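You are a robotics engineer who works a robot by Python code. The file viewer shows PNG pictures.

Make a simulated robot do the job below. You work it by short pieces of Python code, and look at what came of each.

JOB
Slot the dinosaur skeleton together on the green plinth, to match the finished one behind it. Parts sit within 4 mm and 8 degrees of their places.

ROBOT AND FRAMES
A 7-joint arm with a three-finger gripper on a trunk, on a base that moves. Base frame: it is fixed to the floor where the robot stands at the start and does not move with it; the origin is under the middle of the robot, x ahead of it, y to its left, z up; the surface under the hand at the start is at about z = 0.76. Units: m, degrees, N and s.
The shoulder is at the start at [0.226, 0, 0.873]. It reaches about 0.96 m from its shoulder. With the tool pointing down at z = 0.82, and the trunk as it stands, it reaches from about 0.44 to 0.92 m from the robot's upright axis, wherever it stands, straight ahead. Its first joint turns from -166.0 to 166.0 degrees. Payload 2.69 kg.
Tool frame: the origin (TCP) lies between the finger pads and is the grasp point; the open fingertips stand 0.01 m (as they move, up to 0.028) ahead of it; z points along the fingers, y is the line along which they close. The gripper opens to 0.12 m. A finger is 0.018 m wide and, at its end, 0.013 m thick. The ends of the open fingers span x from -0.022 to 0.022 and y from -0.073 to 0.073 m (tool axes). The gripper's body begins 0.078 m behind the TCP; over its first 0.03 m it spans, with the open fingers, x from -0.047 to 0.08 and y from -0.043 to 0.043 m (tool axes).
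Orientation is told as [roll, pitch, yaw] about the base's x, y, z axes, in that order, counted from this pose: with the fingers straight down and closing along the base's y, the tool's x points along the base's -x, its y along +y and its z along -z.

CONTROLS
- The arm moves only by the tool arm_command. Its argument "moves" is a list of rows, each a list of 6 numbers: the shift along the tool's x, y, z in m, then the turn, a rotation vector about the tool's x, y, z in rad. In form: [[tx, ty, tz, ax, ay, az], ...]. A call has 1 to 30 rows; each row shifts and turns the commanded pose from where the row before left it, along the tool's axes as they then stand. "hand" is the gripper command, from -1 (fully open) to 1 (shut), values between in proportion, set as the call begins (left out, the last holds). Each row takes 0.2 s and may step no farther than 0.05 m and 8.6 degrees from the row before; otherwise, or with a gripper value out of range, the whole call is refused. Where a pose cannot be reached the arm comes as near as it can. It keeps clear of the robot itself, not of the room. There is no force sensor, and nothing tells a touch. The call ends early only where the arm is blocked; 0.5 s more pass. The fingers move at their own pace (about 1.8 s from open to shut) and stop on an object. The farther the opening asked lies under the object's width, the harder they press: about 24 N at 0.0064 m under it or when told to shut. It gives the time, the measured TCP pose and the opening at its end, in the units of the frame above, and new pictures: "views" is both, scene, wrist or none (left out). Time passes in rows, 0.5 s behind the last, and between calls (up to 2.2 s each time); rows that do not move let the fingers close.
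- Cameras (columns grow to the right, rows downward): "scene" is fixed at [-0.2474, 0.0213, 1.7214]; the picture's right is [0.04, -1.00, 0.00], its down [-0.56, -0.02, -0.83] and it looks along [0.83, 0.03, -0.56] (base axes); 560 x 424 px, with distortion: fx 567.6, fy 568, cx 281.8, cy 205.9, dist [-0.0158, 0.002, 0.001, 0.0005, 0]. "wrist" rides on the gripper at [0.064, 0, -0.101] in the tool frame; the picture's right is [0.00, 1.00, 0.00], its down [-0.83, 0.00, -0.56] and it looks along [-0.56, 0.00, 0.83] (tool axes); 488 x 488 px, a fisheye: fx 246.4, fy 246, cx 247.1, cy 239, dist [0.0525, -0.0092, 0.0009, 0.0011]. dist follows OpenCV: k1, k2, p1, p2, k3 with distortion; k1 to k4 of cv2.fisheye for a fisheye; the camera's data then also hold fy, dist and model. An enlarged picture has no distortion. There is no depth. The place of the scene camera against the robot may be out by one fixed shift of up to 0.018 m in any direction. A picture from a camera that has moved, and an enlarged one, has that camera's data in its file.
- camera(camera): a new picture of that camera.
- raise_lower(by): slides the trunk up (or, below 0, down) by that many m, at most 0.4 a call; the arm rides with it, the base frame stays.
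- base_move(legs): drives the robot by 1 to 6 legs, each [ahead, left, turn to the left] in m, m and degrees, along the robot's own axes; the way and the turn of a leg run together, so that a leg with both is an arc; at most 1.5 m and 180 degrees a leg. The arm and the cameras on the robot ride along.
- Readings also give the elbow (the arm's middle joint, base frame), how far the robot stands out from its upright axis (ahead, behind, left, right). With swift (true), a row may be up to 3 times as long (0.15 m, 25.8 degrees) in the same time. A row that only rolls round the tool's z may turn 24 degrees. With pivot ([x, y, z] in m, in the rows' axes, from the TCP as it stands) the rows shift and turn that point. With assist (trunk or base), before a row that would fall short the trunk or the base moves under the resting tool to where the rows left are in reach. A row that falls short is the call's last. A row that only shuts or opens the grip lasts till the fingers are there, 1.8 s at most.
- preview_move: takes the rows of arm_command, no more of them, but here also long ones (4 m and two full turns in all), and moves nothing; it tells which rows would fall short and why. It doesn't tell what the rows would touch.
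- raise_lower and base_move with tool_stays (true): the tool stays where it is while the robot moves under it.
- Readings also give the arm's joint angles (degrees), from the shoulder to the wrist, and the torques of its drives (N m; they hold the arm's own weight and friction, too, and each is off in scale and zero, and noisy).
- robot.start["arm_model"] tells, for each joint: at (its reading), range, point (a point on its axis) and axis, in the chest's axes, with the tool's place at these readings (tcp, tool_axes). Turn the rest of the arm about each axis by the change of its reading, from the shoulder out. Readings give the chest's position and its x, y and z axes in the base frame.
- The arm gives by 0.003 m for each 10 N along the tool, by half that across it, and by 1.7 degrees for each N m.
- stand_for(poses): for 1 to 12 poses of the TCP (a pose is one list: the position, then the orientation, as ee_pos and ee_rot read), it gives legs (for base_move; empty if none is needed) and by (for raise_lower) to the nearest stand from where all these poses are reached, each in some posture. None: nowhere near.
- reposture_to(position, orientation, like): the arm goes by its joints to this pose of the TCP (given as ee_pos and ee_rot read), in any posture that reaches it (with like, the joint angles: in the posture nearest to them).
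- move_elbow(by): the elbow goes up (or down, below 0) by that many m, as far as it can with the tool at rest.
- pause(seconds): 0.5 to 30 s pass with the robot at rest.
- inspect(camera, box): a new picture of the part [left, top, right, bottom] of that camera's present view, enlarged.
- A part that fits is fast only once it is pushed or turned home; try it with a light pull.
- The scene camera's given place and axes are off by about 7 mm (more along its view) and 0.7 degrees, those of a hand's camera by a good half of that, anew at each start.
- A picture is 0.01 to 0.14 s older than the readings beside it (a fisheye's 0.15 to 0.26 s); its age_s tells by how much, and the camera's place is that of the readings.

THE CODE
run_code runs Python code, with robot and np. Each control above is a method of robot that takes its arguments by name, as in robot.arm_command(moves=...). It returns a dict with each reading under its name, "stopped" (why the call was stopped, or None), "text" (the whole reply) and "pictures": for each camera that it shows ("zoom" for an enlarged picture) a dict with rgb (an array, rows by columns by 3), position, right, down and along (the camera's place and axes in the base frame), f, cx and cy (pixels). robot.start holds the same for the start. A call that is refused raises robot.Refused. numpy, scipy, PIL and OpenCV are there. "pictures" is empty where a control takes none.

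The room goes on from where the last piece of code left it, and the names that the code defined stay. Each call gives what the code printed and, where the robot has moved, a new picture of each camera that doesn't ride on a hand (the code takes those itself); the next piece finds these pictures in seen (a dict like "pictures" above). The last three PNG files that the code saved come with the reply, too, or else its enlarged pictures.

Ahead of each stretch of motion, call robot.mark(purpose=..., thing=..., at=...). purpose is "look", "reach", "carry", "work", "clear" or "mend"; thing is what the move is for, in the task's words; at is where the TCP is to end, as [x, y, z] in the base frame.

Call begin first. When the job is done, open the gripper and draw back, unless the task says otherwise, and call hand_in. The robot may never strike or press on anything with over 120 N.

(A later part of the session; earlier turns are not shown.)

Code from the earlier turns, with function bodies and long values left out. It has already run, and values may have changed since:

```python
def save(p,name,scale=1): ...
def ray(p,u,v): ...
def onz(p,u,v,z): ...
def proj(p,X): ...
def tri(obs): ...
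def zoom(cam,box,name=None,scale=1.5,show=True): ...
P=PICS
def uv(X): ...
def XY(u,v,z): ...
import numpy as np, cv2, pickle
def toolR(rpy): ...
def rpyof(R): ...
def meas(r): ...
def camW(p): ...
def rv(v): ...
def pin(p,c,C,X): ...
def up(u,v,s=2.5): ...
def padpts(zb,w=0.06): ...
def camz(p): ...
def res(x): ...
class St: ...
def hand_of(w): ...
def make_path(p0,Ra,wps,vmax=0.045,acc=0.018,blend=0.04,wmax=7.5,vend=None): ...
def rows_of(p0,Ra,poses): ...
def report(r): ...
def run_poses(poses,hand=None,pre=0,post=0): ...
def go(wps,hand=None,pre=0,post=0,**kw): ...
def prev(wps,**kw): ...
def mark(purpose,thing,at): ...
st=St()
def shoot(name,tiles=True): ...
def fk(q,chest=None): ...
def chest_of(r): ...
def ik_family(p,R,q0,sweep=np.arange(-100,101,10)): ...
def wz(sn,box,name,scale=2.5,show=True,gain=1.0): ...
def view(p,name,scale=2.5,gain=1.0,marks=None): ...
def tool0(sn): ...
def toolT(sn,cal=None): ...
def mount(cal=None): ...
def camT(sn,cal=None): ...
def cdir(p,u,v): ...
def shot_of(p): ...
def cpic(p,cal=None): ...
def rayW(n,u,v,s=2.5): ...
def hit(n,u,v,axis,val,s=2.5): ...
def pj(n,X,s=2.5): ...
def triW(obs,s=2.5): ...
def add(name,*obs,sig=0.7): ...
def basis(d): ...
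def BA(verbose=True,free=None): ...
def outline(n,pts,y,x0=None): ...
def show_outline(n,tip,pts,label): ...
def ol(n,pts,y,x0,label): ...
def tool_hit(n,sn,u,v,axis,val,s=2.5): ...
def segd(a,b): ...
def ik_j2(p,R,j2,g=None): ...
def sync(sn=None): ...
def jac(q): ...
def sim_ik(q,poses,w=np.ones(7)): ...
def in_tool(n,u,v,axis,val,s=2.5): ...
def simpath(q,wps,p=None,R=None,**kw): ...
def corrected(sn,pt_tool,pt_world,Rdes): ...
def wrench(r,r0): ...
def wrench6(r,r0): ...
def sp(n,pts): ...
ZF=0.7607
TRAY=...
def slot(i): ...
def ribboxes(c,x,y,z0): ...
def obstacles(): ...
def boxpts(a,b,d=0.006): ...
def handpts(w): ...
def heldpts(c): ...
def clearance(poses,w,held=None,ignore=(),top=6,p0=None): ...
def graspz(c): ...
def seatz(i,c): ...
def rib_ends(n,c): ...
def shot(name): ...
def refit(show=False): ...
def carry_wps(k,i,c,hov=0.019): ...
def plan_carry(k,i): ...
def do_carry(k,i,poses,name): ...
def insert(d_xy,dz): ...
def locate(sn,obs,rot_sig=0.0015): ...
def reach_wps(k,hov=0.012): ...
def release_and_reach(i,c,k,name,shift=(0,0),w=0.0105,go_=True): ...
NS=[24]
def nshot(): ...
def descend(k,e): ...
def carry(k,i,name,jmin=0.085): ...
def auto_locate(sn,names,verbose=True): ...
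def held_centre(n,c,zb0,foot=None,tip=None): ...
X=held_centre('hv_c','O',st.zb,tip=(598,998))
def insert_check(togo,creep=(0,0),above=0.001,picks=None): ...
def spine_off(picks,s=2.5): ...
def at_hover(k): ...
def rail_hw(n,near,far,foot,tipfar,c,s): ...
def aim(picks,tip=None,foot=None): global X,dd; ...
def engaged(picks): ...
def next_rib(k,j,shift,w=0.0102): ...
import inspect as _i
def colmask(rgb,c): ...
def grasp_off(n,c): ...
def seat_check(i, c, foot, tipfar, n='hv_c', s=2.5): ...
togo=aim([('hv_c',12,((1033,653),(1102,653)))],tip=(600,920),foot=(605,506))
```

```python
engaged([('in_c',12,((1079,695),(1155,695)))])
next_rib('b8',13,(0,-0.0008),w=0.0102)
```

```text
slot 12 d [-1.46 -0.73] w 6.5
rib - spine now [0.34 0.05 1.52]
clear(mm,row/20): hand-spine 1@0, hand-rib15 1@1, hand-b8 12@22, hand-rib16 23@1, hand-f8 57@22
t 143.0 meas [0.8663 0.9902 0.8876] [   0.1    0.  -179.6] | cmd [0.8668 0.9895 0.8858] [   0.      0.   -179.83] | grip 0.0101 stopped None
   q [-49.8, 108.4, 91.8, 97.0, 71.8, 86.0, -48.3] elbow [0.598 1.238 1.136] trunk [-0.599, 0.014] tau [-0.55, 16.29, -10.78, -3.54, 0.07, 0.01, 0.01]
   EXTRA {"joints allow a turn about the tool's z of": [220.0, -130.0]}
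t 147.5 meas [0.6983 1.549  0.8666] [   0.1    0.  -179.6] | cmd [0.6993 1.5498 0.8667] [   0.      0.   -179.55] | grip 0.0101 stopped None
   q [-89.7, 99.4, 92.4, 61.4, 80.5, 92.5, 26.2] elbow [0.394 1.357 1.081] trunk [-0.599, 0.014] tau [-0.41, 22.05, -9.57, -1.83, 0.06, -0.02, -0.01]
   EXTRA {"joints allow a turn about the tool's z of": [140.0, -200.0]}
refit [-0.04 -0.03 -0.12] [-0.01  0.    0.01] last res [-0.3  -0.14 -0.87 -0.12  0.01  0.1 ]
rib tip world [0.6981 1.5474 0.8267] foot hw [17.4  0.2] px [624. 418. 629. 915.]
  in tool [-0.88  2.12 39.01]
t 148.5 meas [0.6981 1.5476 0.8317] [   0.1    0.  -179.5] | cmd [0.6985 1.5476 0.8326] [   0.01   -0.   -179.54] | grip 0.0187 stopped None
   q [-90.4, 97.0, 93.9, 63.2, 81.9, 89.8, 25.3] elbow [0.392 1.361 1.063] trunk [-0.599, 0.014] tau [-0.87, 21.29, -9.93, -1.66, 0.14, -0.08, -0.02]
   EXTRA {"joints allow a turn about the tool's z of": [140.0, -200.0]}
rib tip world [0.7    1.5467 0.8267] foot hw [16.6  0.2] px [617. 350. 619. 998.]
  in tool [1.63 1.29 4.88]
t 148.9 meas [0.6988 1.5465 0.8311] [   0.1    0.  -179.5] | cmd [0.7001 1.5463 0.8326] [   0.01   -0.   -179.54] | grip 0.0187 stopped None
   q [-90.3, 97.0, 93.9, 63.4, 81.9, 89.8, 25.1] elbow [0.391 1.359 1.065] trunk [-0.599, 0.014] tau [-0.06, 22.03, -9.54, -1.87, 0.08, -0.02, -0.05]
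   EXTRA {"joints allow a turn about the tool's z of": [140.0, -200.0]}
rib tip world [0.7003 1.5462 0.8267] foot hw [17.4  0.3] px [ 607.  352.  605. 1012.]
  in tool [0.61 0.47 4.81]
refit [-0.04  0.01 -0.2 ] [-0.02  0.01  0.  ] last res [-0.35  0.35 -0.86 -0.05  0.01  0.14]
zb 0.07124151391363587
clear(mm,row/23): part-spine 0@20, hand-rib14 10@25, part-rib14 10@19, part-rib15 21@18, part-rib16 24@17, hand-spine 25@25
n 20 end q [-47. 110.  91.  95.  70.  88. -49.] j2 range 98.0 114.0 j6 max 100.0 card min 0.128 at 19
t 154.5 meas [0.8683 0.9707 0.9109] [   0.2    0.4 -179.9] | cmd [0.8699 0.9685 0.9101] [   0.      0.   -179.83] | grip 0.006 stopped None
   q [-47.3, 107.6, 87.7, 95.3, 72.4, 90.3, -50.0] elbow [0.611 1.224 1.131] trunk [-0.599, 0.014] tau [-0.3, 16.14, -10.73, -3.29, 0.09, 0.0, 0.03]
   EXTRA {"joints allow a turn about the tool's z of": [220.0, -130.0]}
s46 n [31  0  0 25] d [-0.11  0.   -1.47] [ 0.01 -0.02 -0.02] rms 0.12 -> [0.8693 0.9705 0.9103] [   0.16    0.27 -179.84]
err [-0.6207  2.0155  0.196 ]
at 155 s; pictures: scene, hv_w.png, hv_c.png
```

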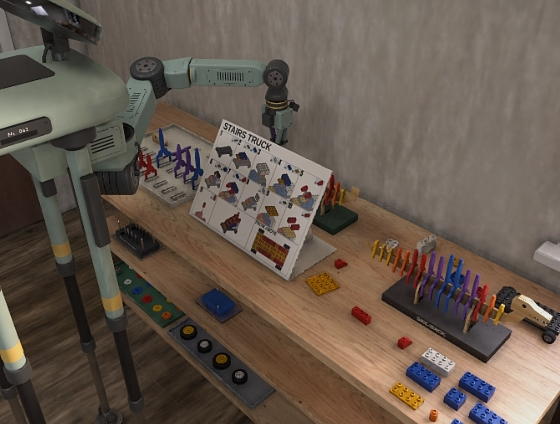

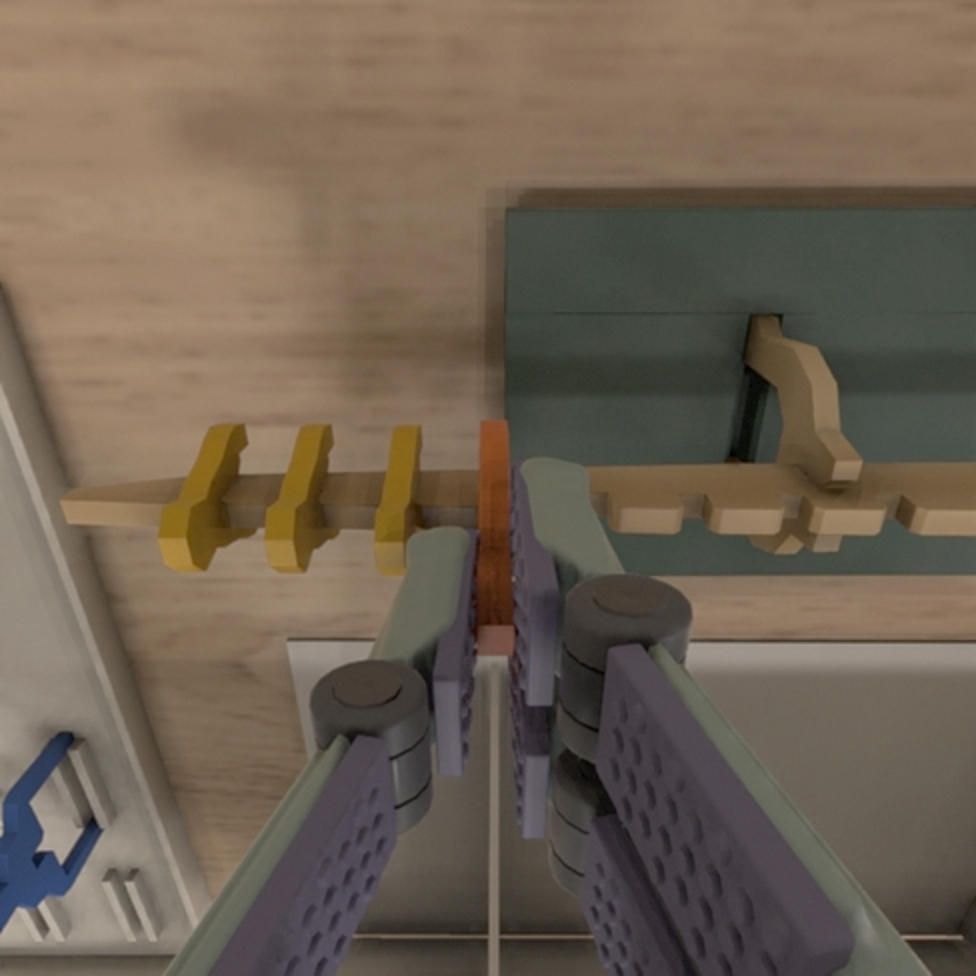

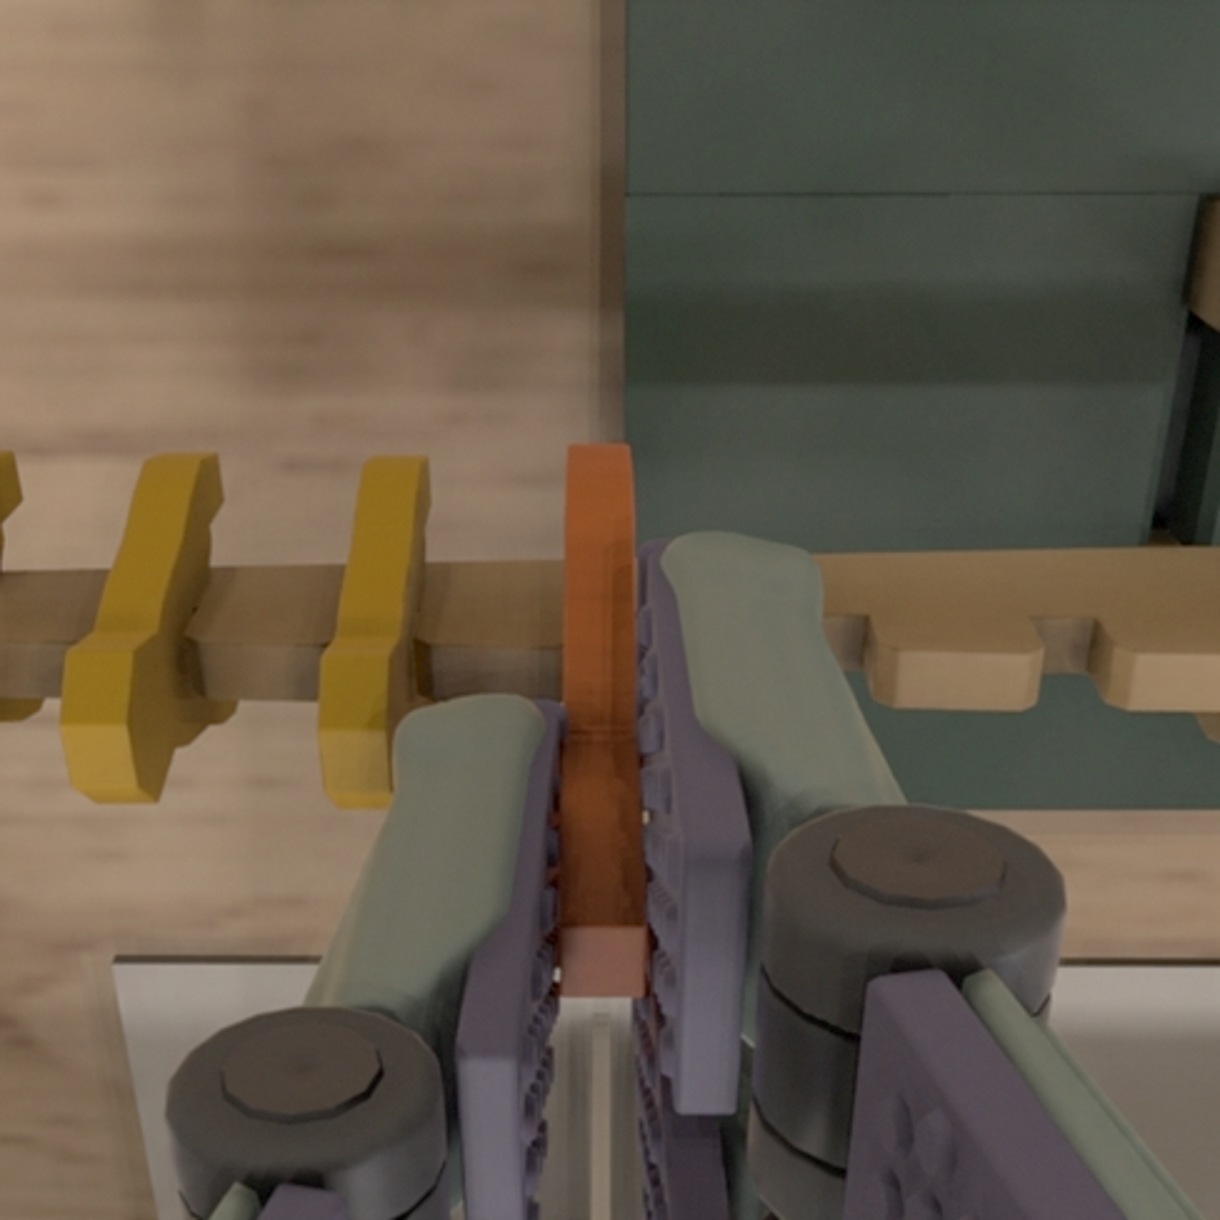

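```python
def rehover():
    sn=nshot(); wz(sn,[180,110,315,270],'hv_c',gain=1.5,show=False); wz(sn,[110,100,380,290],'hv_w',gain=1.5,show=False)
    t,R=auto_locate(sn,['hv_c','hv_w']); print('err',(t-st.p)*1000); view(P['hv_c'],'hv_c',2.5,1.5)
for e in st.log[-14:]:
    try: print(np.round((e[1][0]-e[0][0])*1000,2) if False else '', type(e[0]),type(e[1]), list(e[2].keys()))
    except Exception as ex: print(ex)
rehover()
```

```text
 <class 'numpy.ndarray'> <class 'numpy.ndarray'> ['stopped', 'text', 'time', 'ee_pos', 'ee_rot', 'grip_width', 'joint angles', 'joint torques', 'elbow', "joints allow a turn about the tool's z of", 'trunk travel left (down, up)', 'robot x, y, heading', 'stands out', 'chest position', 'chest axes', 'avg']
 <class 'numpy.ndarray'> <class 'numpy.ndarray'> ['stopped', 'text', 'time', 'ee_pos', 'ee_rot', 'grip_width', 'joint angles', 'joint torques', 'elbow', "joints allow a turn about the tool's z of", 'trunk travel left (down, up)', 'robot x, y, heading', 'stands out', 'chest position', 'chest axes', 'avg']
 <class 'numpy.ndarray'> <class 'numpy.ndarray'> ['stopped', 'text', 'time', 'ee_pos', 'ee_rot', 'grip_width', 'joint angles', 'joint torques', 'elbow', "joints allow a turn about the tool's z of", 'trunk travel left (down, up)', 'robot x, y, heading', 'stands out', 'chest position', 'chest axes', 'avg', 'hover']
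 <class 'numpy.ndarray'> <class 'numpy.ndarray'> ['stopped', 'text', 'time', 'ee_pos', 'ee_rot', 'grip_width', 'joint angles', 'joint torques', 'elbow', "joints allow a turn about the tool's z of", 'trunk travel left (down, up)', 'robot x, y, heading', 'stands out', 'chest position', 'chest axes', 'avg']
 <class 'numpy.ndarray'> <class 'numpy.ndarray'> ['stopped', 'text', 'time', 'ee_pos', 'ee_rot', 'grip_width', 'joint angles', 'joint torques', 'elbow', "joints allow a turn about the tool's z of", 'trunk travel left (down, up)', 'robot x, y, heading', 'stands out', 'chest position', 'chest axes', 'contact']
 <class 'numpy.ndarray'> <class 'numpy.ndarray'> ['stopped', 'text', 'time', 'ee_pos', 'ee_rot', 'grip_width', 'joint angles', 'joint torques', 'elbow', "joints allow a turn about the tool's z of", 'trunk travel left (down, up)', 'robot x, y, heading', 'stands out', 'chest position', 'chest axes', 'avg']
 <class 'numpy.ndarray'> <class 'numpy.ndarray'> ['stopped', 'text', 'time', 'ee_pos', 'ee_rot', 'grip_width', 'joint angles', 'joint torques', 'elbow', "joints allow a turn about the tool's z of", 'trunk travel left (down, up)', 'robot x, y, heading', 'stands out', 'chest position', 'chest axes', 'avg']
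 <class 'numpy.ndarray'> <class 'numpy.ndarray'> ['stopped', 'text', 'time', 'ee_pos', 'ee_rot', 'grip_width', 'joint angles', 'joint torques', 'elbow', "joints allow a turn about the tool's z of", 'trunk travel left (down, up)', 'robot x, y, heading', 'stands out', 'chest position', 'chest axes', 'avg', 'hover']
 <class 'numpy.ndarray'> <class 'numpy.ndarray'> ['stopped', 'text', 'time', 'ee_pos', 'ee_rot', 'grip_width', 'joint angles', 'joint torques', 'elbow', "joints allow a turn about the tool's z of", 'trunk travel left (down, up)', 'robot x, y, heading', 'stands out', 'chest position', 'chest axes', 'avg']
 <class 'numpy.ndarray'> <class 'numpy.ndarray'> ['stopped', 'text', 'time', 'ee_pos', 'ee_rot', 'grip_width', 'joint angles', 'joint torques', 'elbow', "joints allow a turn about the tool's z of", 'trunk travel left (down, up)', 'robot x, y, heading', 'stands out', 'chest position', 'chest axes', 'contact']
 <class 'numpy.ndarray'> <class 'numpy.ndarray'> ['stopped', 'text', 'time', 'ee_pos', 'ee_rot', 'grip_width', 'joint angles', 'joint torques', 'elbow', "joints allow a turn about the tool's z of", 'trunk travel left (down, up)', 'robot x, y, heading', 'stands out', 'chest position', 'chest axes', 'avg']
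 <class 'numpy.ndarray'> <class 'numpy.ndarray'> ['stopped', 'text', 'time', 'ee_pos', 'ee_rot', 'grip_width', 'joint angles', 'joint torques', 'elbow', "joints allow a turn about the tool's z of", 'trunk travel left (down, up)', 'robot x, y, heading', 'stands out', 'chest position', 'chest axes', 'avg']
 <class 'numpy.ndarray'> <class 'numpy.ndarray'> ['stopped', 'text', 'time', 'ee_pos', 'ee_rot', 'grip_width', 'joint angles', 'joint torques', 'elbow', "joints allow a turn about the tool's z of", 'trunk travel left (down, up)', 'robot x, y, heading', 'stands out', 'chest position', 'chest axes', 'avg']
 <class 'numpy.ndarray'> <class 'numpy.ndarray'> ['stopped', 'text', 'time', 'ee_pos', 'ee_rot', 'grip_width', 'joint angles', 'joint torques', 'elbow', "joints allow a turn about the tool's z of", 'trunk travel left (down, up)', 'robot x, y, heading', 'stands out', 'chest position', 'chest axes', 'avg', 'hover']
s47 n [31  0  0 25] d [-0.11  0.   -1.48] [ 0.02 -0.02 -0.01] rms 0.11 -> [0.8693 0.9705 0.9103] [   0.15    0.27 -179.83]
err [-0.6207  2.0156  0.1885]
at 155 s; pictures: hv_c.png
```

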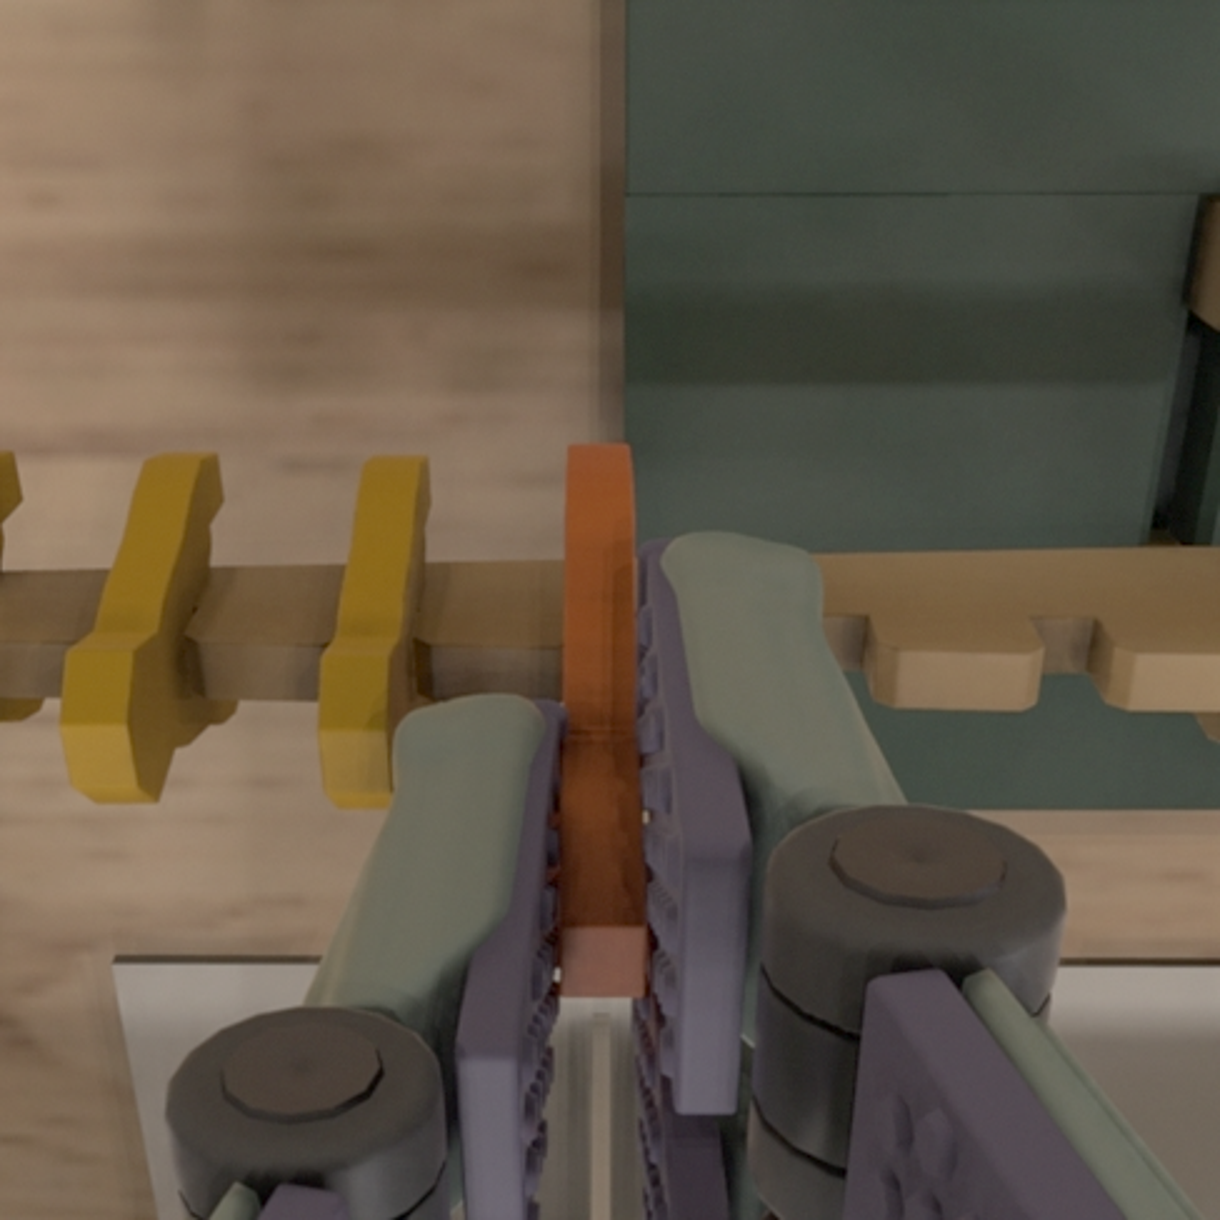

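```python
togo=aim([('hv_c',11,((1029,617),(1096,617)))],tip=(602,996),foot=(599,444))
def half_way(togo,creep,above=0.0105):
    i,c=st.job; p=st.p+[togo[0]-creep[0],togo[1]-creep[1],0]; dz=-togo[2]-above
    r0=st.r; r=run_poses([(p+[0,0,-0.002],st.R),(p+[0,0,-0.5*(dz+0.003)],st.R),(p+[0,0,-dz],st.R)],post=1); print('force',wrench(r,r0).round(1))
    rehover()
half_way(togo,(0.0003,-0.0012))
```

```text
px foot [600. 444.] tip [602. 996.] | foot [-0.63 -0.43 70.3 ] tip [-0.6   0.22  4.3 ]
slot 11 d [-1.31  1.1 ] w 6.5
to go [ -0.87  -0.97 -19.89] hover err [-0.62  2.02  0.19]
t 155.4 meas [0.8685 0.9687 0.9004] [   0.2    0.4 -179.9] | cmd [0.8687 0.9687 0.9007] [   0.      0.   -179.83] | grip 0.006 stopped None
   q [-47.3, 107.0, 88.4, 95.9, 73.1, 89.5, -50.4] elbow [0.61  1.226 1.126] trunk [-0.599, 0.014] tau [-0.53, 16.29, -10.76, -3.12, 0.18, -0.11, -0.03]
   EXTRA {"joints allow a turn about the tool's z of": [220.0, -130.0]}
force [ 0.2 -0.3 -0.3]
s48 n [28  0  0 20] d [-0.25 -0.    1.35] [-0.06  0.03 -0.1 ] rms 0.16 -> [0.8687 0.9694 0.9019] [   0.23    0.29 -179.87]
err [-0.0172  0.6717  1.1622]
at 155 s; pictures: scene, hv_c.png
```

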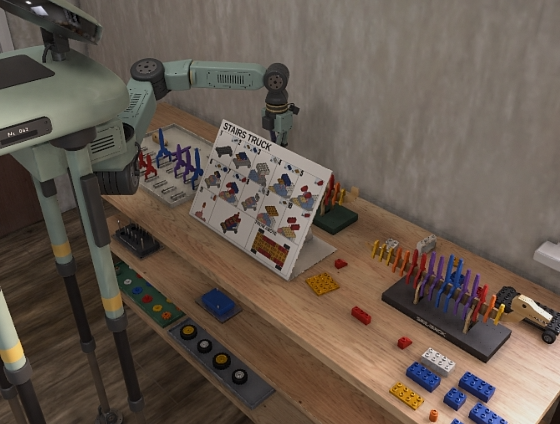

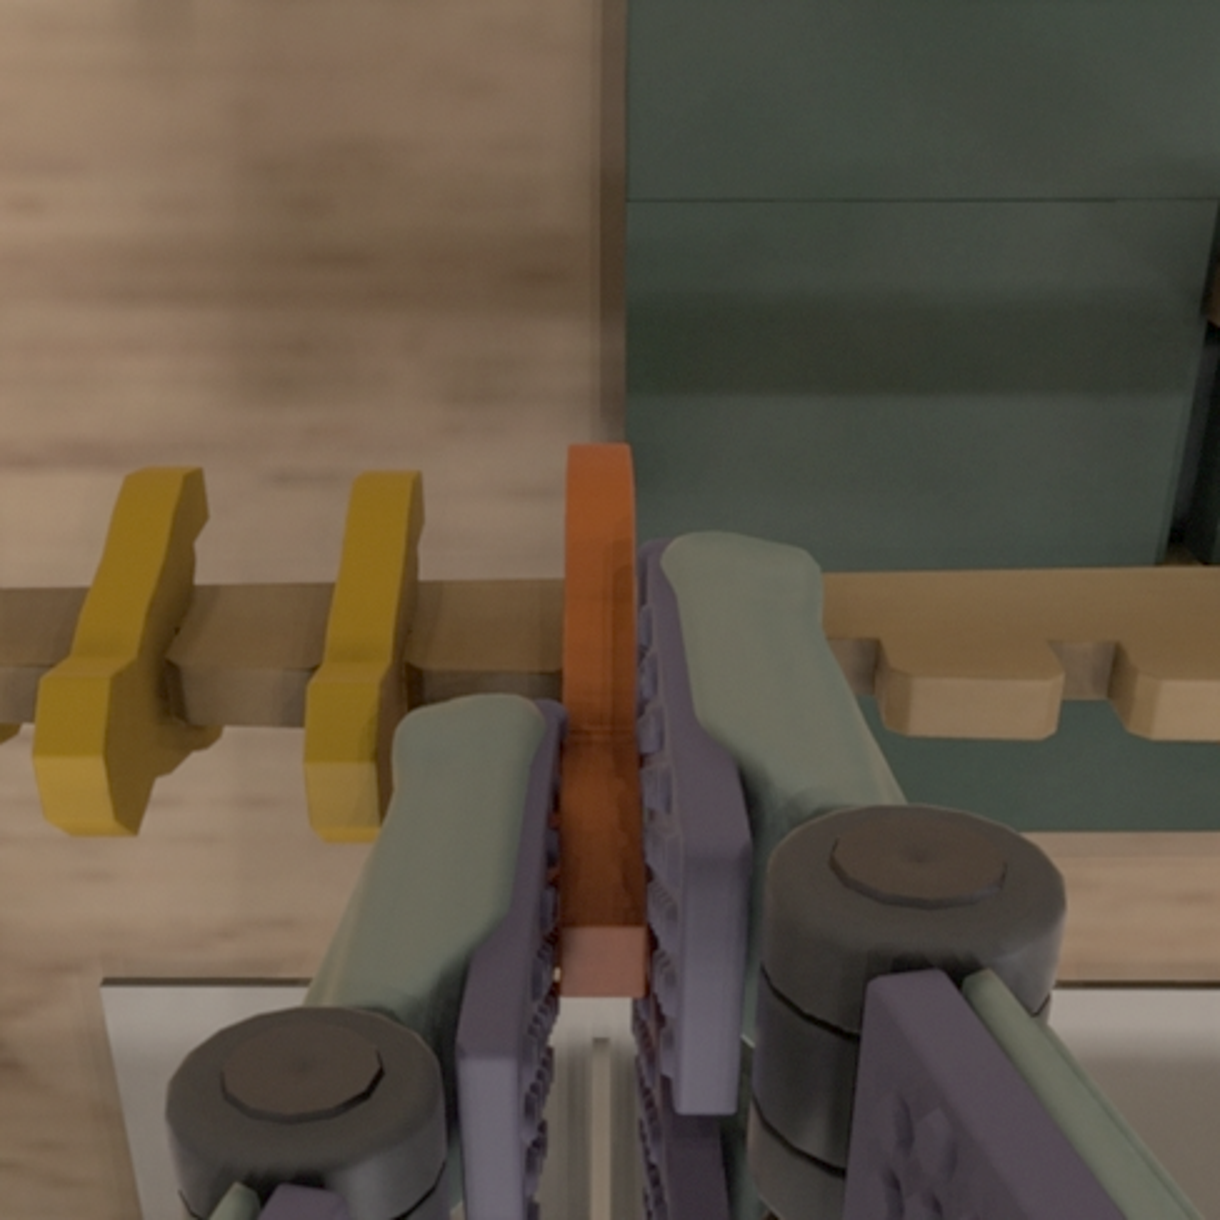

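```python
togo=aim([('hv_c',11,((1047,640),(1117,640)))],tip=(602,996),foot=(599,444))
print(hit('hv_c',626,300,2,0.779,2.5))
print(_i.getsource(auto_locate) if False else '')
```

```text
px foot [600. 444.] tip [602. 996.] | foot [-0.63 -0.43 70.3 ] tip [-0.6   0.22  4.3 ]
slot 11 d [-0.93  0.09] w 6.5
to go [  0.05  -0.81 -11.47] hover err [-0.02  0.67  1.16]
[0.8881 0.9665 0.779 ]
at 155 s; pictures: none, as the robot has not moved
```

```python
def finish(togo,creep=(0,0),above=0.0008):
    t0,R0=toolT('s%d'%NS[0]); p=st.p+[togo[0]-creep[0],togo[1]-creep[1],0]; dz=-togo[2]-above
    r0=st.r; r=run_poses([(p+[0,0,-0.001],st.R),(p+[0,0,-0.45*dz],st.R),(p+[0,0,-0.8*dz],st.R),(p+[0,0,-dz],st.R)],post=1); print('force',wrench(r,r0).round(1))
    sn=nshot(); wz(sn,[110,100,380,290],'in_w',gain=1.5,show=False); wz(sn,[180,110,315,270],'in_c',gain=1.5,show=False)
    t1,R1=auto_locate(sn,['in_c','in_w']); st.log[-1][2]['avg']=(t1,R1)
    st.miss=(t1+R1@X-t0-R0@X)-togo; print('rib against the slot as it stood (mm)',(st.miss*1000).round(2),'cmd err',((t1-st.p)*1000).round(2)); view(P['in_c'],'in_c',2.5,1.5)
finish(togo,above=0.0012)
```

```text
t 156.5 meas [0.8686 0.9685 0.891 ] [   0.1    0.3 -179.9] | cmd [0.8688 0.9679 0.8904] [   0.      0.   -179.83] | grip 0.006 stopped None
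   q [-47.1, 106.3, 89.3, 96.3, 73.9, 88.6, -50.7] elbow [0.611 1.225 1.123] trunk [-0.599, 0.014] tau [-0.65, 16.31, -10.72, -3.33, 0.13, -0.1, -0.01]
   EXTRA {"joints allow a turn about the tool's z of": [220.0, -130.0]}
force [-0.3 -0.2  0. ]
s49 n [22  0  0 25] d [-0.07 -0.    1.09] [-0.03  0.02 -0.04] rms 0.09 -> [0.8694 0.9682 0.8915] [   0.12    0.22 -179.89]
rib against the slot as it stood (mm) [ 0.6  -0.29  1.05] cmd err [0.64 0.3  1.02]
at 157 s; pictures: scene, in_c.png
```

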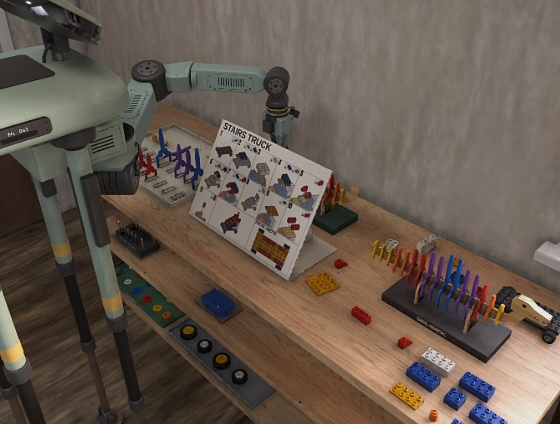

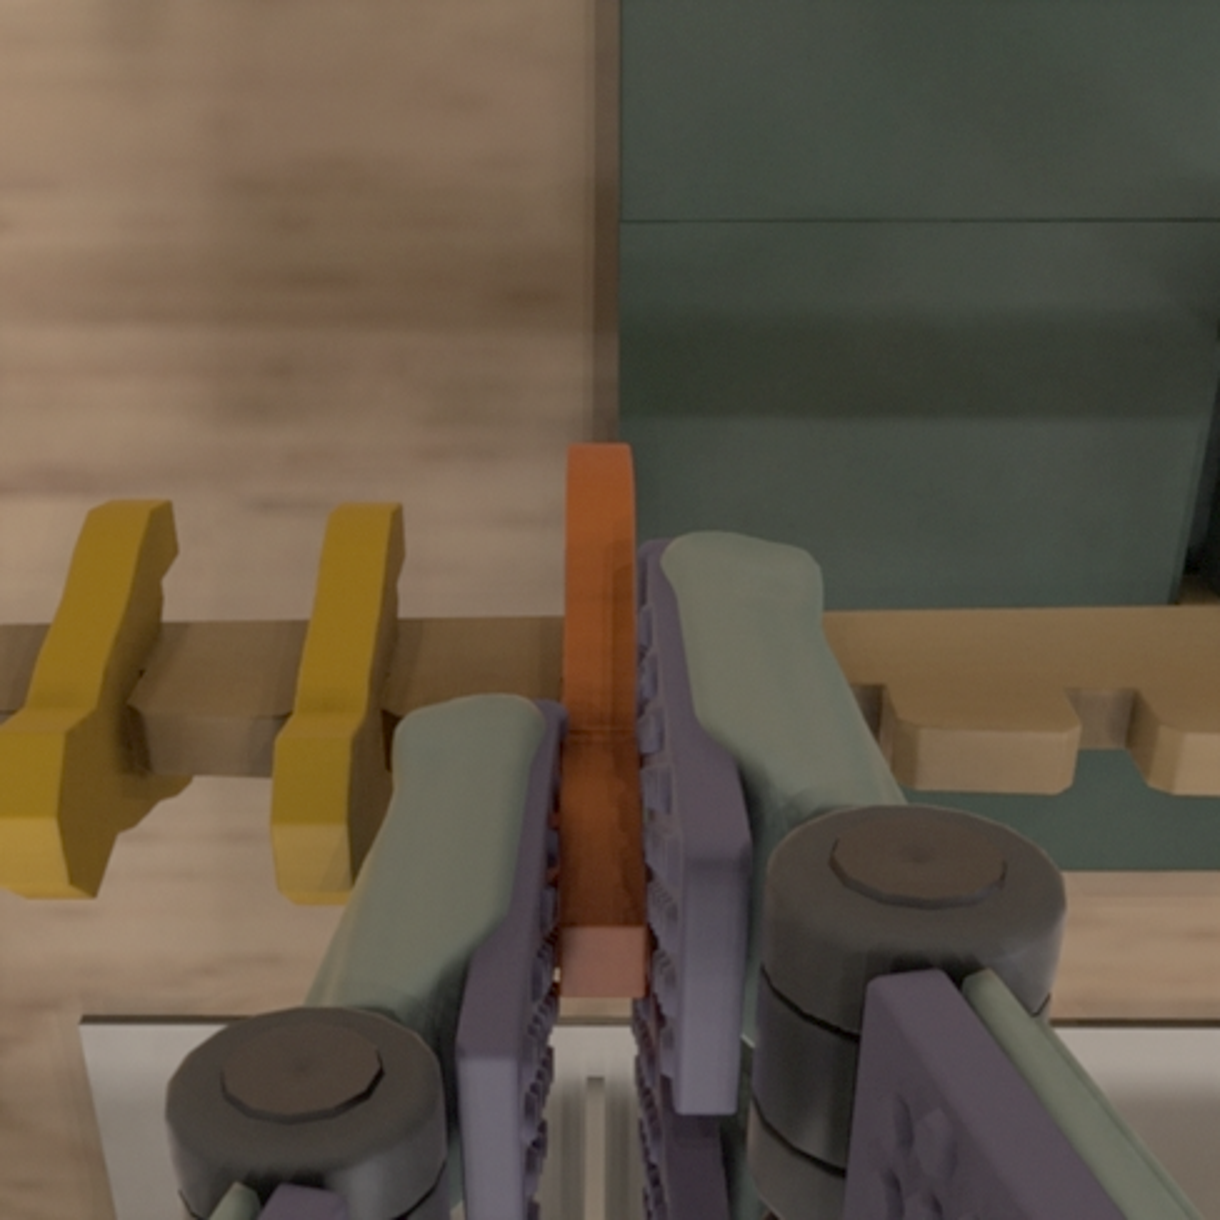

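```python
engaged([('in_c',11,((1064,688),(1138,688)))])
next_rib('f8',12,(0,-0.0008),w=0.0102)
```

```text
slot 11 d [-0.58 -0.29] w 6.5
rib - spine now [0.26 0.09 1.05]
clear(mm,row/22): hand-rib14 2@1, hand-spine 5@0, hand-f8 12@24, hand-rib15 24@1, hand-wall 39@0
t 157.6 meas [0.8673 0.9662 0.8901] [   0.1    0.4 -179.9] | cmd [0.8688 0.9671 0.8904] [   0.      0.   -179.83] | grip 0.0099 stopped None
   q [-47.0, 106.3, 89.3, 96.3, 73.8, 88.6, -50.8] elbow [0.613 1.224 1.124] trunk [-0.599, 0.014] tau [-0.39, 17.13, -10.85, -3.47, 0.1, -0.02, 0.02]
   EXTRA {"joints allow a turn about the tool's z of": [220.0, -120.0]}
t 162.2 meas [0.613  1.5467 0.866 ] [  -0.1    0.  -179.6] | cmd [0.6144 1.5486 0.8667] [   0.      0.   -179.55] | grip 0.0099 stopped None
   q [-103.6, 98.1, 88.1, 75.7, 82.6, 93.8, 25.6] elbow [0.304 1.36  1.075] trunk [-0.599, 0.014] tau [-0.29, 20.12, -10.59, -1.63, 0.12, -0.09, -0.01]
   EXTRA {"joints allow a turn about the tool's z of": [140.0, -200.0]}
refit [-0.09  0.04 -0.03] [-0.   -0.03  0.01] last res [-0.29 -0.73  0.01  0.05  0.08  0.05]
rib tip world [0.6157 1.5472 0.8267] foot hw [16.6  0.4] px [611. 395. 611. 878.]
  in tool [ 1.76  0.8  39.98]
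t 163.5 meas [0.6155 1.5469 0.8316] [  -0.1    0.  -179.6] | cmd [0.6161 1.5479 0.8317] [   0.01    0.03 -179.54] | grip 0.0187 stopped None
   q [-103.6, 95.6, 90.1, 76.5, 84.5, 91.2, 25.1] elbow [0.307 1.362 1.057] trunk [-0.599, 0.014] tau [-0.44, 19.62, -10.43, -2.15, 0.09, -0.08, 0.02]
   EXTRA {"joints allow a turn about the tool's z of": [140.0, -200.0]}
rib tip world [0.6142 1.5477 0.8267] foot hw [17.4  0.5] px [ 605.  388.  604. 1050.]
  in tool [-2.22  0.39  5.01]
t 164.2 meas [0.614  1.5462 0.8315] [  -0.1    0.  -179.6] | cmd [0.6138 1.5475 0.8317] [   0.01    0.03 -179.54] | grip 0.0187 stopped None
   q [-104.0, 95.6, 90.1, 77.0, 84.5, 91.2, 25.0] elbow [0.304 1.362 1.055] trunk [-0.599, 0.014] tau [-0.67, 20.57, -10.69, -1.28, 0.09, -0.08, 0.0]
   EXTRA {"joints allow a turn about the tool's z of": [140.0, -200.0]}
rib tip world [0.6133 1.5464 0.8267] foot hw [17.8  0.5] px [ 609.  372.  610. 1040.]
  in tool [-1.47  0.75  4.98]
refit [0.08 0.01 0.  ] [-0.    0.   -0.01] last res [ 0.88 -0.32 -0.02  0.07  0.07  0.11]
zb 0.07098492735816875
clear(mm,row/27): part-spine 0@24, hand-rib13 3@26, part-rib13 8@22, hand-spine 26@29, hand-rib14 27@29, part-traywall 28@0
n 24 end q [-44. 109.  89.  94.  71.  89. -52.] j2 range 96.0 113.0 j6 max 104.0 card min 0.124 at 23
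t 170.8 meas [0.8697 0.9464 0.9119] [  -0.1    0.  -179.6] | cmd [0.8699 0.9465 0.9111] [   0.      0.   -179.83] | grip 0.0062 stopped None
   q [-44.3, 108.9, 89.1, 94.2, 71.1, 89.4, -52.0] elbow [0.621 1.211 1.14 ] trunk [-0.599, 0.014] tau [0.1, 16.3, -10.64, -3.84, 0.1, -0.08, 0.0]
   EXTRA {"joints allow a turn about the tool's z of": [220.0, -120.0]}
s53 n [29  0 54 31] d [ 0.85 -0.41 -0.59] [-0.02 -0.03 -0.02] rms 0.39 -> [0.8709 0.9467 0.9115] [  -0.03    0.01 -179.51]
err [0.9124 0.1766 0.4142]
at 171 s; pictures: scene, hv_w.png, hv_c.png
```

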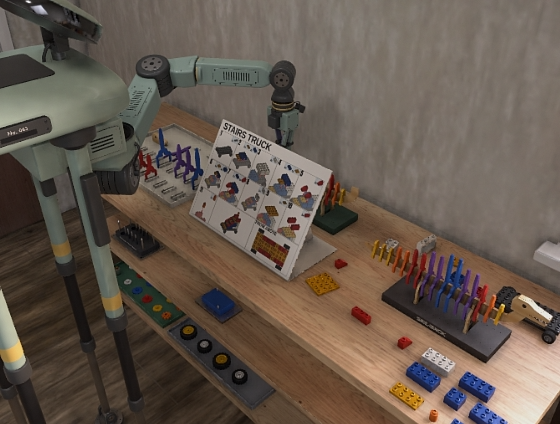

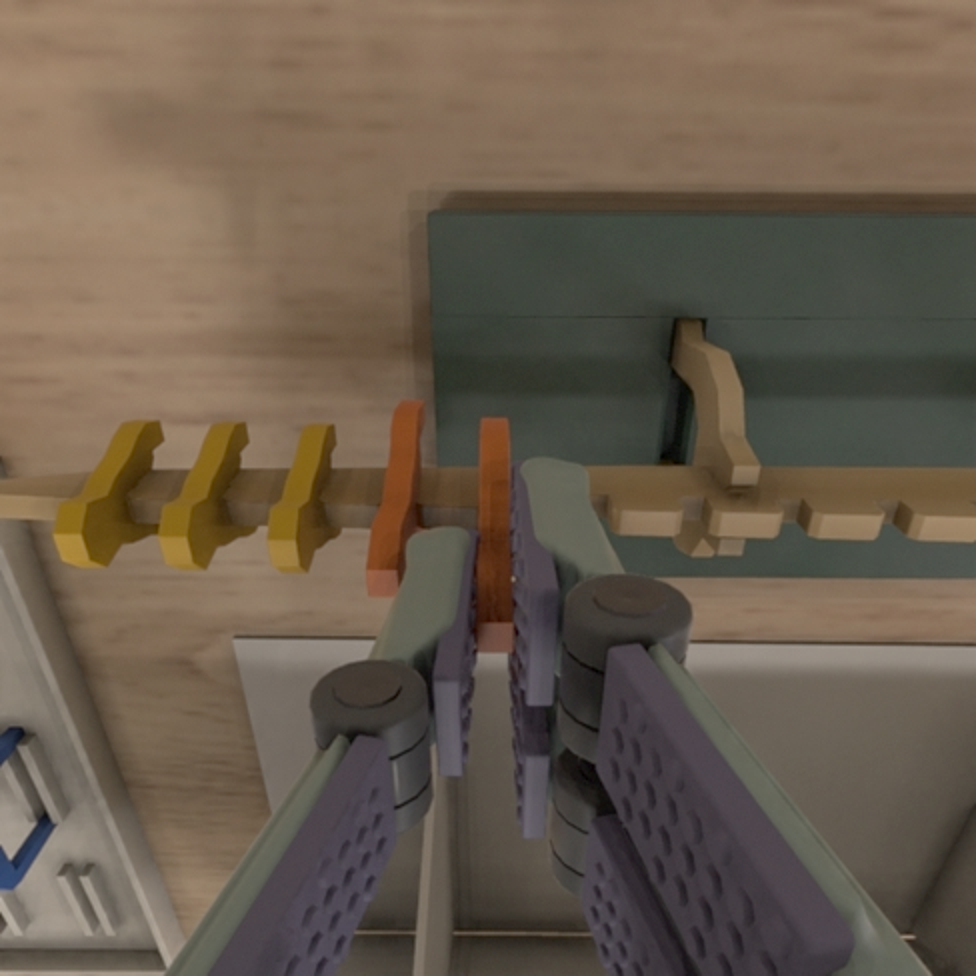

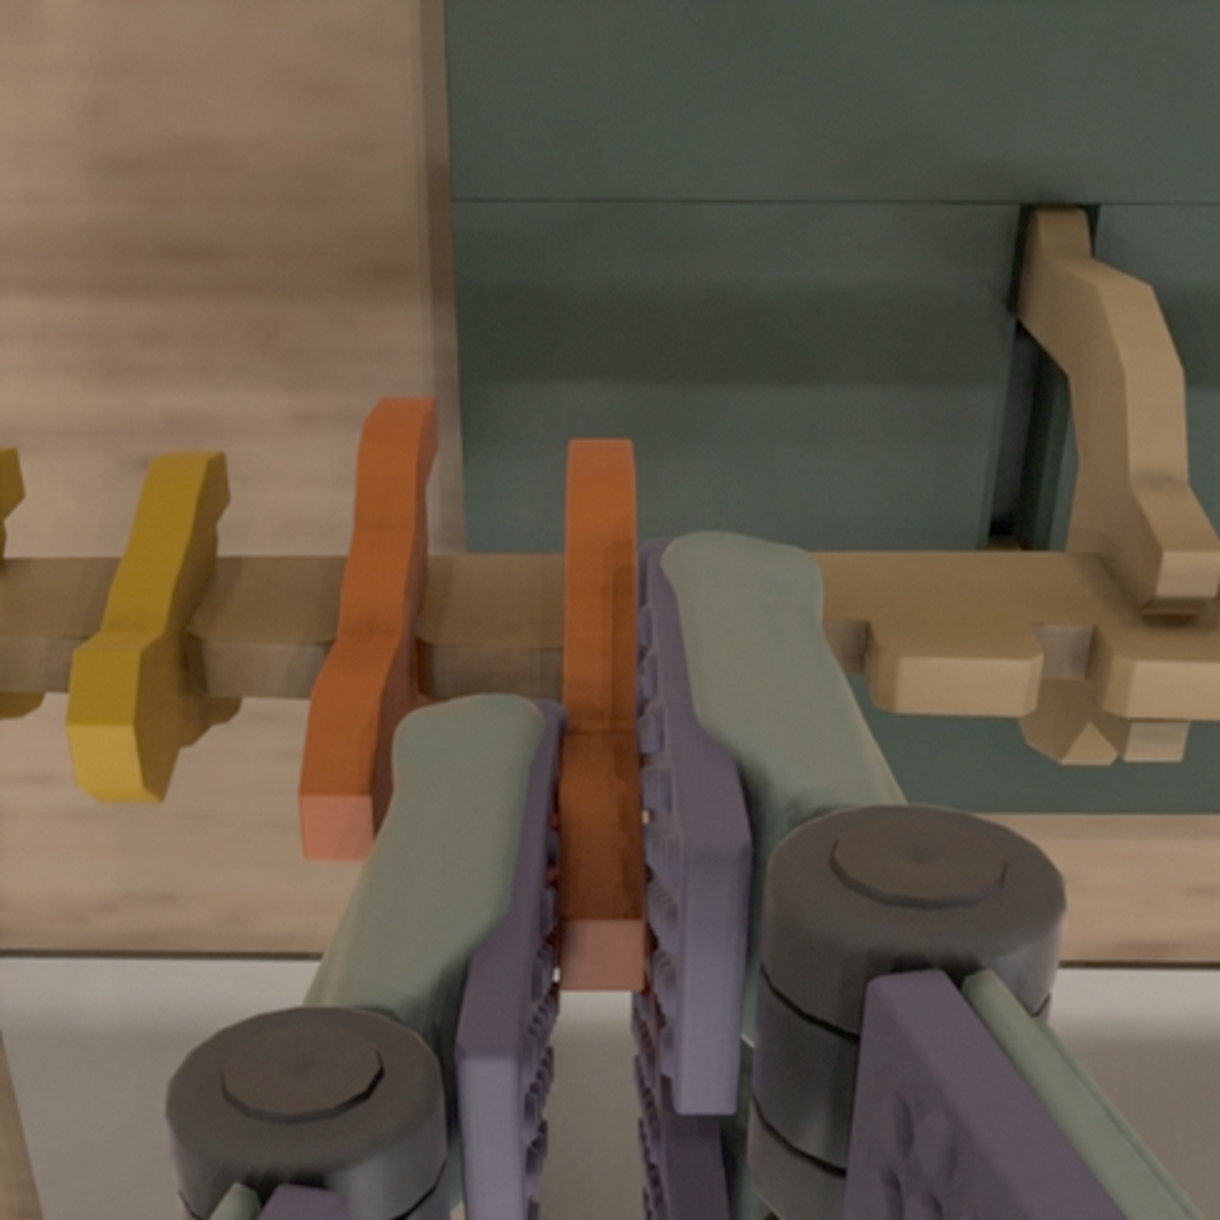

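```python
togo=aim([('hv_c',10,((1028,624),(1095,624)))],tip=(602,989),foot=(601,438))
seat_check(13,'O',(407,398),(336,859)); seat_check(14,'Y',(192,452),(124,801))
p=st.p+[togo[0],togo[1],togo[2]+0.001]
cl=clearance([(p,st.R)],0.006); clearance([(p+[0,-0.001,0],st.R)],0.0102)
```

```text
px foot [602. 438.] tip [602. 990.] | foot [-0.03 -0.24 70.19] tip [0.07 0.22 4.19]
slot 10 d [-0.59 -0.59] w 6.5
to go [ -2.12  -0.85 -20.23] hover err [0.91 0.18 0.41]
rib 13 foot [-0.9 -0.4] tip [-0.5 -0.2] (if seated)
rib 14 foot [-1.2  0.2] tip [-2.  -1.5] (if seated)
clear(mm,row/1): hand-rib13 3@0, hand-spine 7@3, hand-rib14 25@1, hand-legs 37@3, hand-wall 38@0, hand-rib15 47@1
clear(mm,row/1): hand-rib13 1@0, hand-spine 7@3, hand-rib14 24@1, hand-legs 34@3, hand-wall 38@0, hand-rib15 46@1
at 171 s; pictures: none, as the robot has not moved
```

```python
insert_check(togo,creep=(-0.0004,0.0),above=0.0005)
view(P['in_c'],'in_c',2.5,1.5)
```

```text
t 172.4 meas [0.8677 0.9461 0.8936] [  -0.1    0.  -179.6] | cmd [0.8682 0.9457 0.8914] [   0.      0.   -179.83] | grip 0.0062 stopped None
   q [-44.5, 107.6, 90.5, 95.7, 72.5, 87.8, -52.8] elbow [0.621 1.211 1.13 ] trunk [-0.599, 0.014] tau [-0.59, 16.84, -10.68, -3.23, 0.1, -0.03, -0.01]
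   EXTRA {"joints allow a turn about the tool's z of": [220.0, -120.0]}
force [ 1.9 -1.1 -1.3]
s54 n [23  0 62 30] d [ 0.69 -0.03 -0.83] [-0.01 -0.02 -0.04] rms 0.35 -> [0.8687 0.9464 0.8933] [  -0.02   -0.06 -179.52]
rib against the slot as it stood (mm) [-0.05  0.58  2.03] cmd err [0.52 0.77 1.95]
at 172 s; pictures: scene, in_c.png
```

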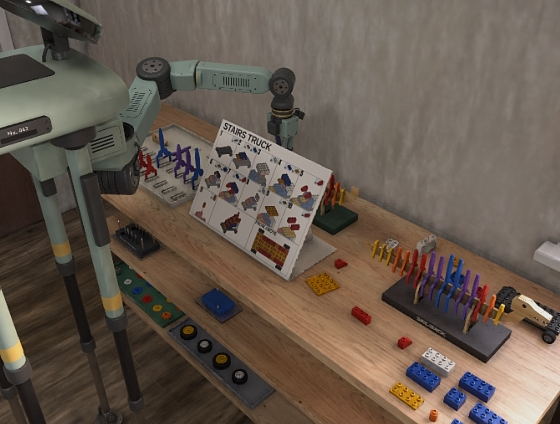

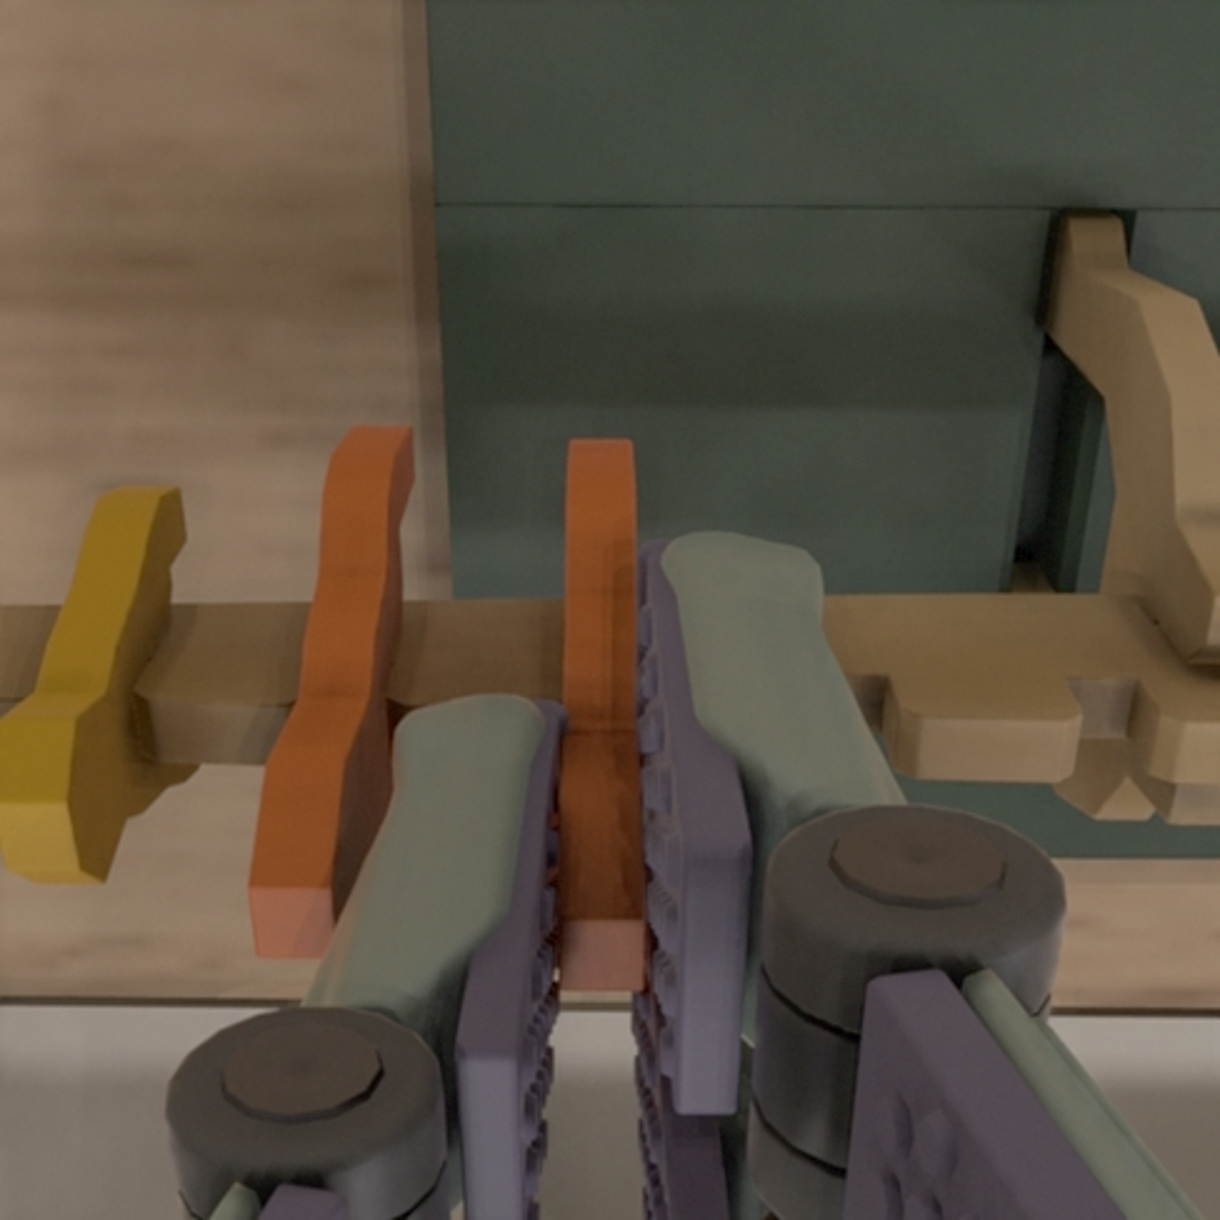

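```python
engaged([('in_c',10,((1066,679),(1140,679)))])
def descend(k,e):
    c=TRAY[k]; t,R=toolT('s%d'%NS[0]); dxy=R@np.array([e[0],e[1],0]); dz=graspz(c)-t[2]
    p=st.p+[dxy[0],dxy[1],dz]
    r=go([((p[0],p[1],st.p[2]-0.008),None,0.005),(p,None)],hand=hand_of(0.019),acc=0.012,vend=[0.002,0.008,0.016])
    sn=nshot(); wz(sn,[180,125,315,260],'gr',show=False); tip,e=grasp_off('gr',c)
    if abs(e[0])>0.003 or abs(e[1])>0.002:
        t,R=toolT(sn); dxy=R@np.array([e[0],e[1],0]); go([(st.p+[dxy[0],dxy[1],0],None)],post=1)
        sn=nshot(); wz(sn,[180,125,315,260],'gr',show=False); tip,e=grasp_off('gr',c)
    refit(True); st.zb=0.5*(toolT(sn)[0][2]+st.p[2])-ZF; print('zb',st.zb); return e
next_rib('f3',11,(0,-0.001),w=0.0102)
```

```text
slot 10 d [-0.74 -0.26] w 6.5
rib - spine now [0.1  0.25 2.03]
clear(mm,row/16): hand-rib13 3@2, hand-spine 6@0, hand-f3 12@18, hand-rib14 25@1, hand-f4 30@18
t 173.4 meas [0.8686 0.9453 0.8934] [  -0.1    0.  -179.6] | cmd [0.8682 0.9447 0.8914] [   0.      0.   -179.83] | grip 0.0101 stopped None
   q [-44.3, 107.7, 90.5, 95.7, 72.5, 87.7, -52.9] elbow [0.624 1.21  1.132] trunk [-0.599, 0.014] tau [-0.01, 16.81, -10.73, -3.66, 0.11, -0.04, -0.03]
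   EXTRA {"joints allow a turn about the tool's z of": [220.0, -120.0]}
t 176.9 meas [0.6161 1.3034 0.8934] [   0.     0.  -179.6] | cmd [0.6163 1.3027 0.8922] [   0.      0.   -179.55] | grip 0.0101 stopped None
   q [-111.2, 99.4, 78.0, 120.6, 75.7, 95.3, -13.1] elbow [0.26  1.346 1.088] trunk [-0.599, 0.014] tau [0.07, 13.26, -10.13, -2.68, 0.13, -0.11, 0.01]
   EXTRA {"joints allow a turn about the tool's z of": [180.0, -110.0]}
refit [0.03 0.04 0.09] [-0.01  0.    0.01] last res [ 0.16  1.    1.12 -0.03  0.    0.08]
rib tip world [0.6158 1.3027 0.8522] foot hw [20.1  0.3] px [614. 328. 614. 900.]
  in tool [-0.71  0.99 41.2 ]
t 178.2 meas [0.6154 1.3022 0.8513] [   0.     0.  -179.6] | cmd [0.6156 1.3017 0.8501] [   0.01   -0.   -179.54] | grip 0.0188 stopped None
   q [-111.5, 96.7, 83.1, 122.6, 80.6, 92.2, -13.7] elbow [0.261 1.351 1.067] trunk [-0.599, 0.014] tau [-0.62, 13.01, -9.89, -2.1, 0.14, -0.14, -0.06]
   EXTRA {"joints allow a turn about the tool's z of": [180.0, -160.0]}
rib tip world [0.6174 1.303  0.8522] foot hw [19.5  0.3] px [ 603.  260.  599. 1062.]
  in tool [ 1.24  0.14 -1.37]
refit [0.02 0.05 0.04] [-0.    0.01 -0.  ] last res [ 0.5   1.3   0.71 -0.06  0.04  0.06]
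zb 0.08977360578449833
clear(mm,row/22): part-spine 0@19, part-rib12 6@17, hand-rib12 8@24, part-rib13 21@17, part-traywall 25@0, hand-rib13 26@24
n 19 end q [-42. 112.  91.  93.  68.  88. -53.] j2 range 98.0 117.0 j6 max 103.0 card min 0.136 at 18
t 183.5 meas [0.8707 0.9254 0.9228] [   0.     0.  -179.6] | cmd [0.87   0.9245 0.9226] [   0.      0.   -179.83] | grip 0.0062 stopped None
   q [-41.6, 109.1, 87.8, 92.8, 70.8, 91.1, -53.8] elbow [0.627 1.198 1.14 ] trunk [-0.599, 0.014] tau [0.17, 16.27, -10.73, -3.91, 0.11, -0.07, 0.01]
   EXTRA {"joints allow a turn about the tool's z of": [230.0, -120.0]}
s57 n [39  0 68 28] d [-0.95 -0.96 -0.45] [-0.02  0.02 -0.03] rms 0.27 -> [0.8704 0.925  0.9222] [   0.06   -0.01 -179.53]
err [ 0.3856  0.4785 -0.3551]
at 184 s; pictures: scene, hv_w.png, hv_c.png
```

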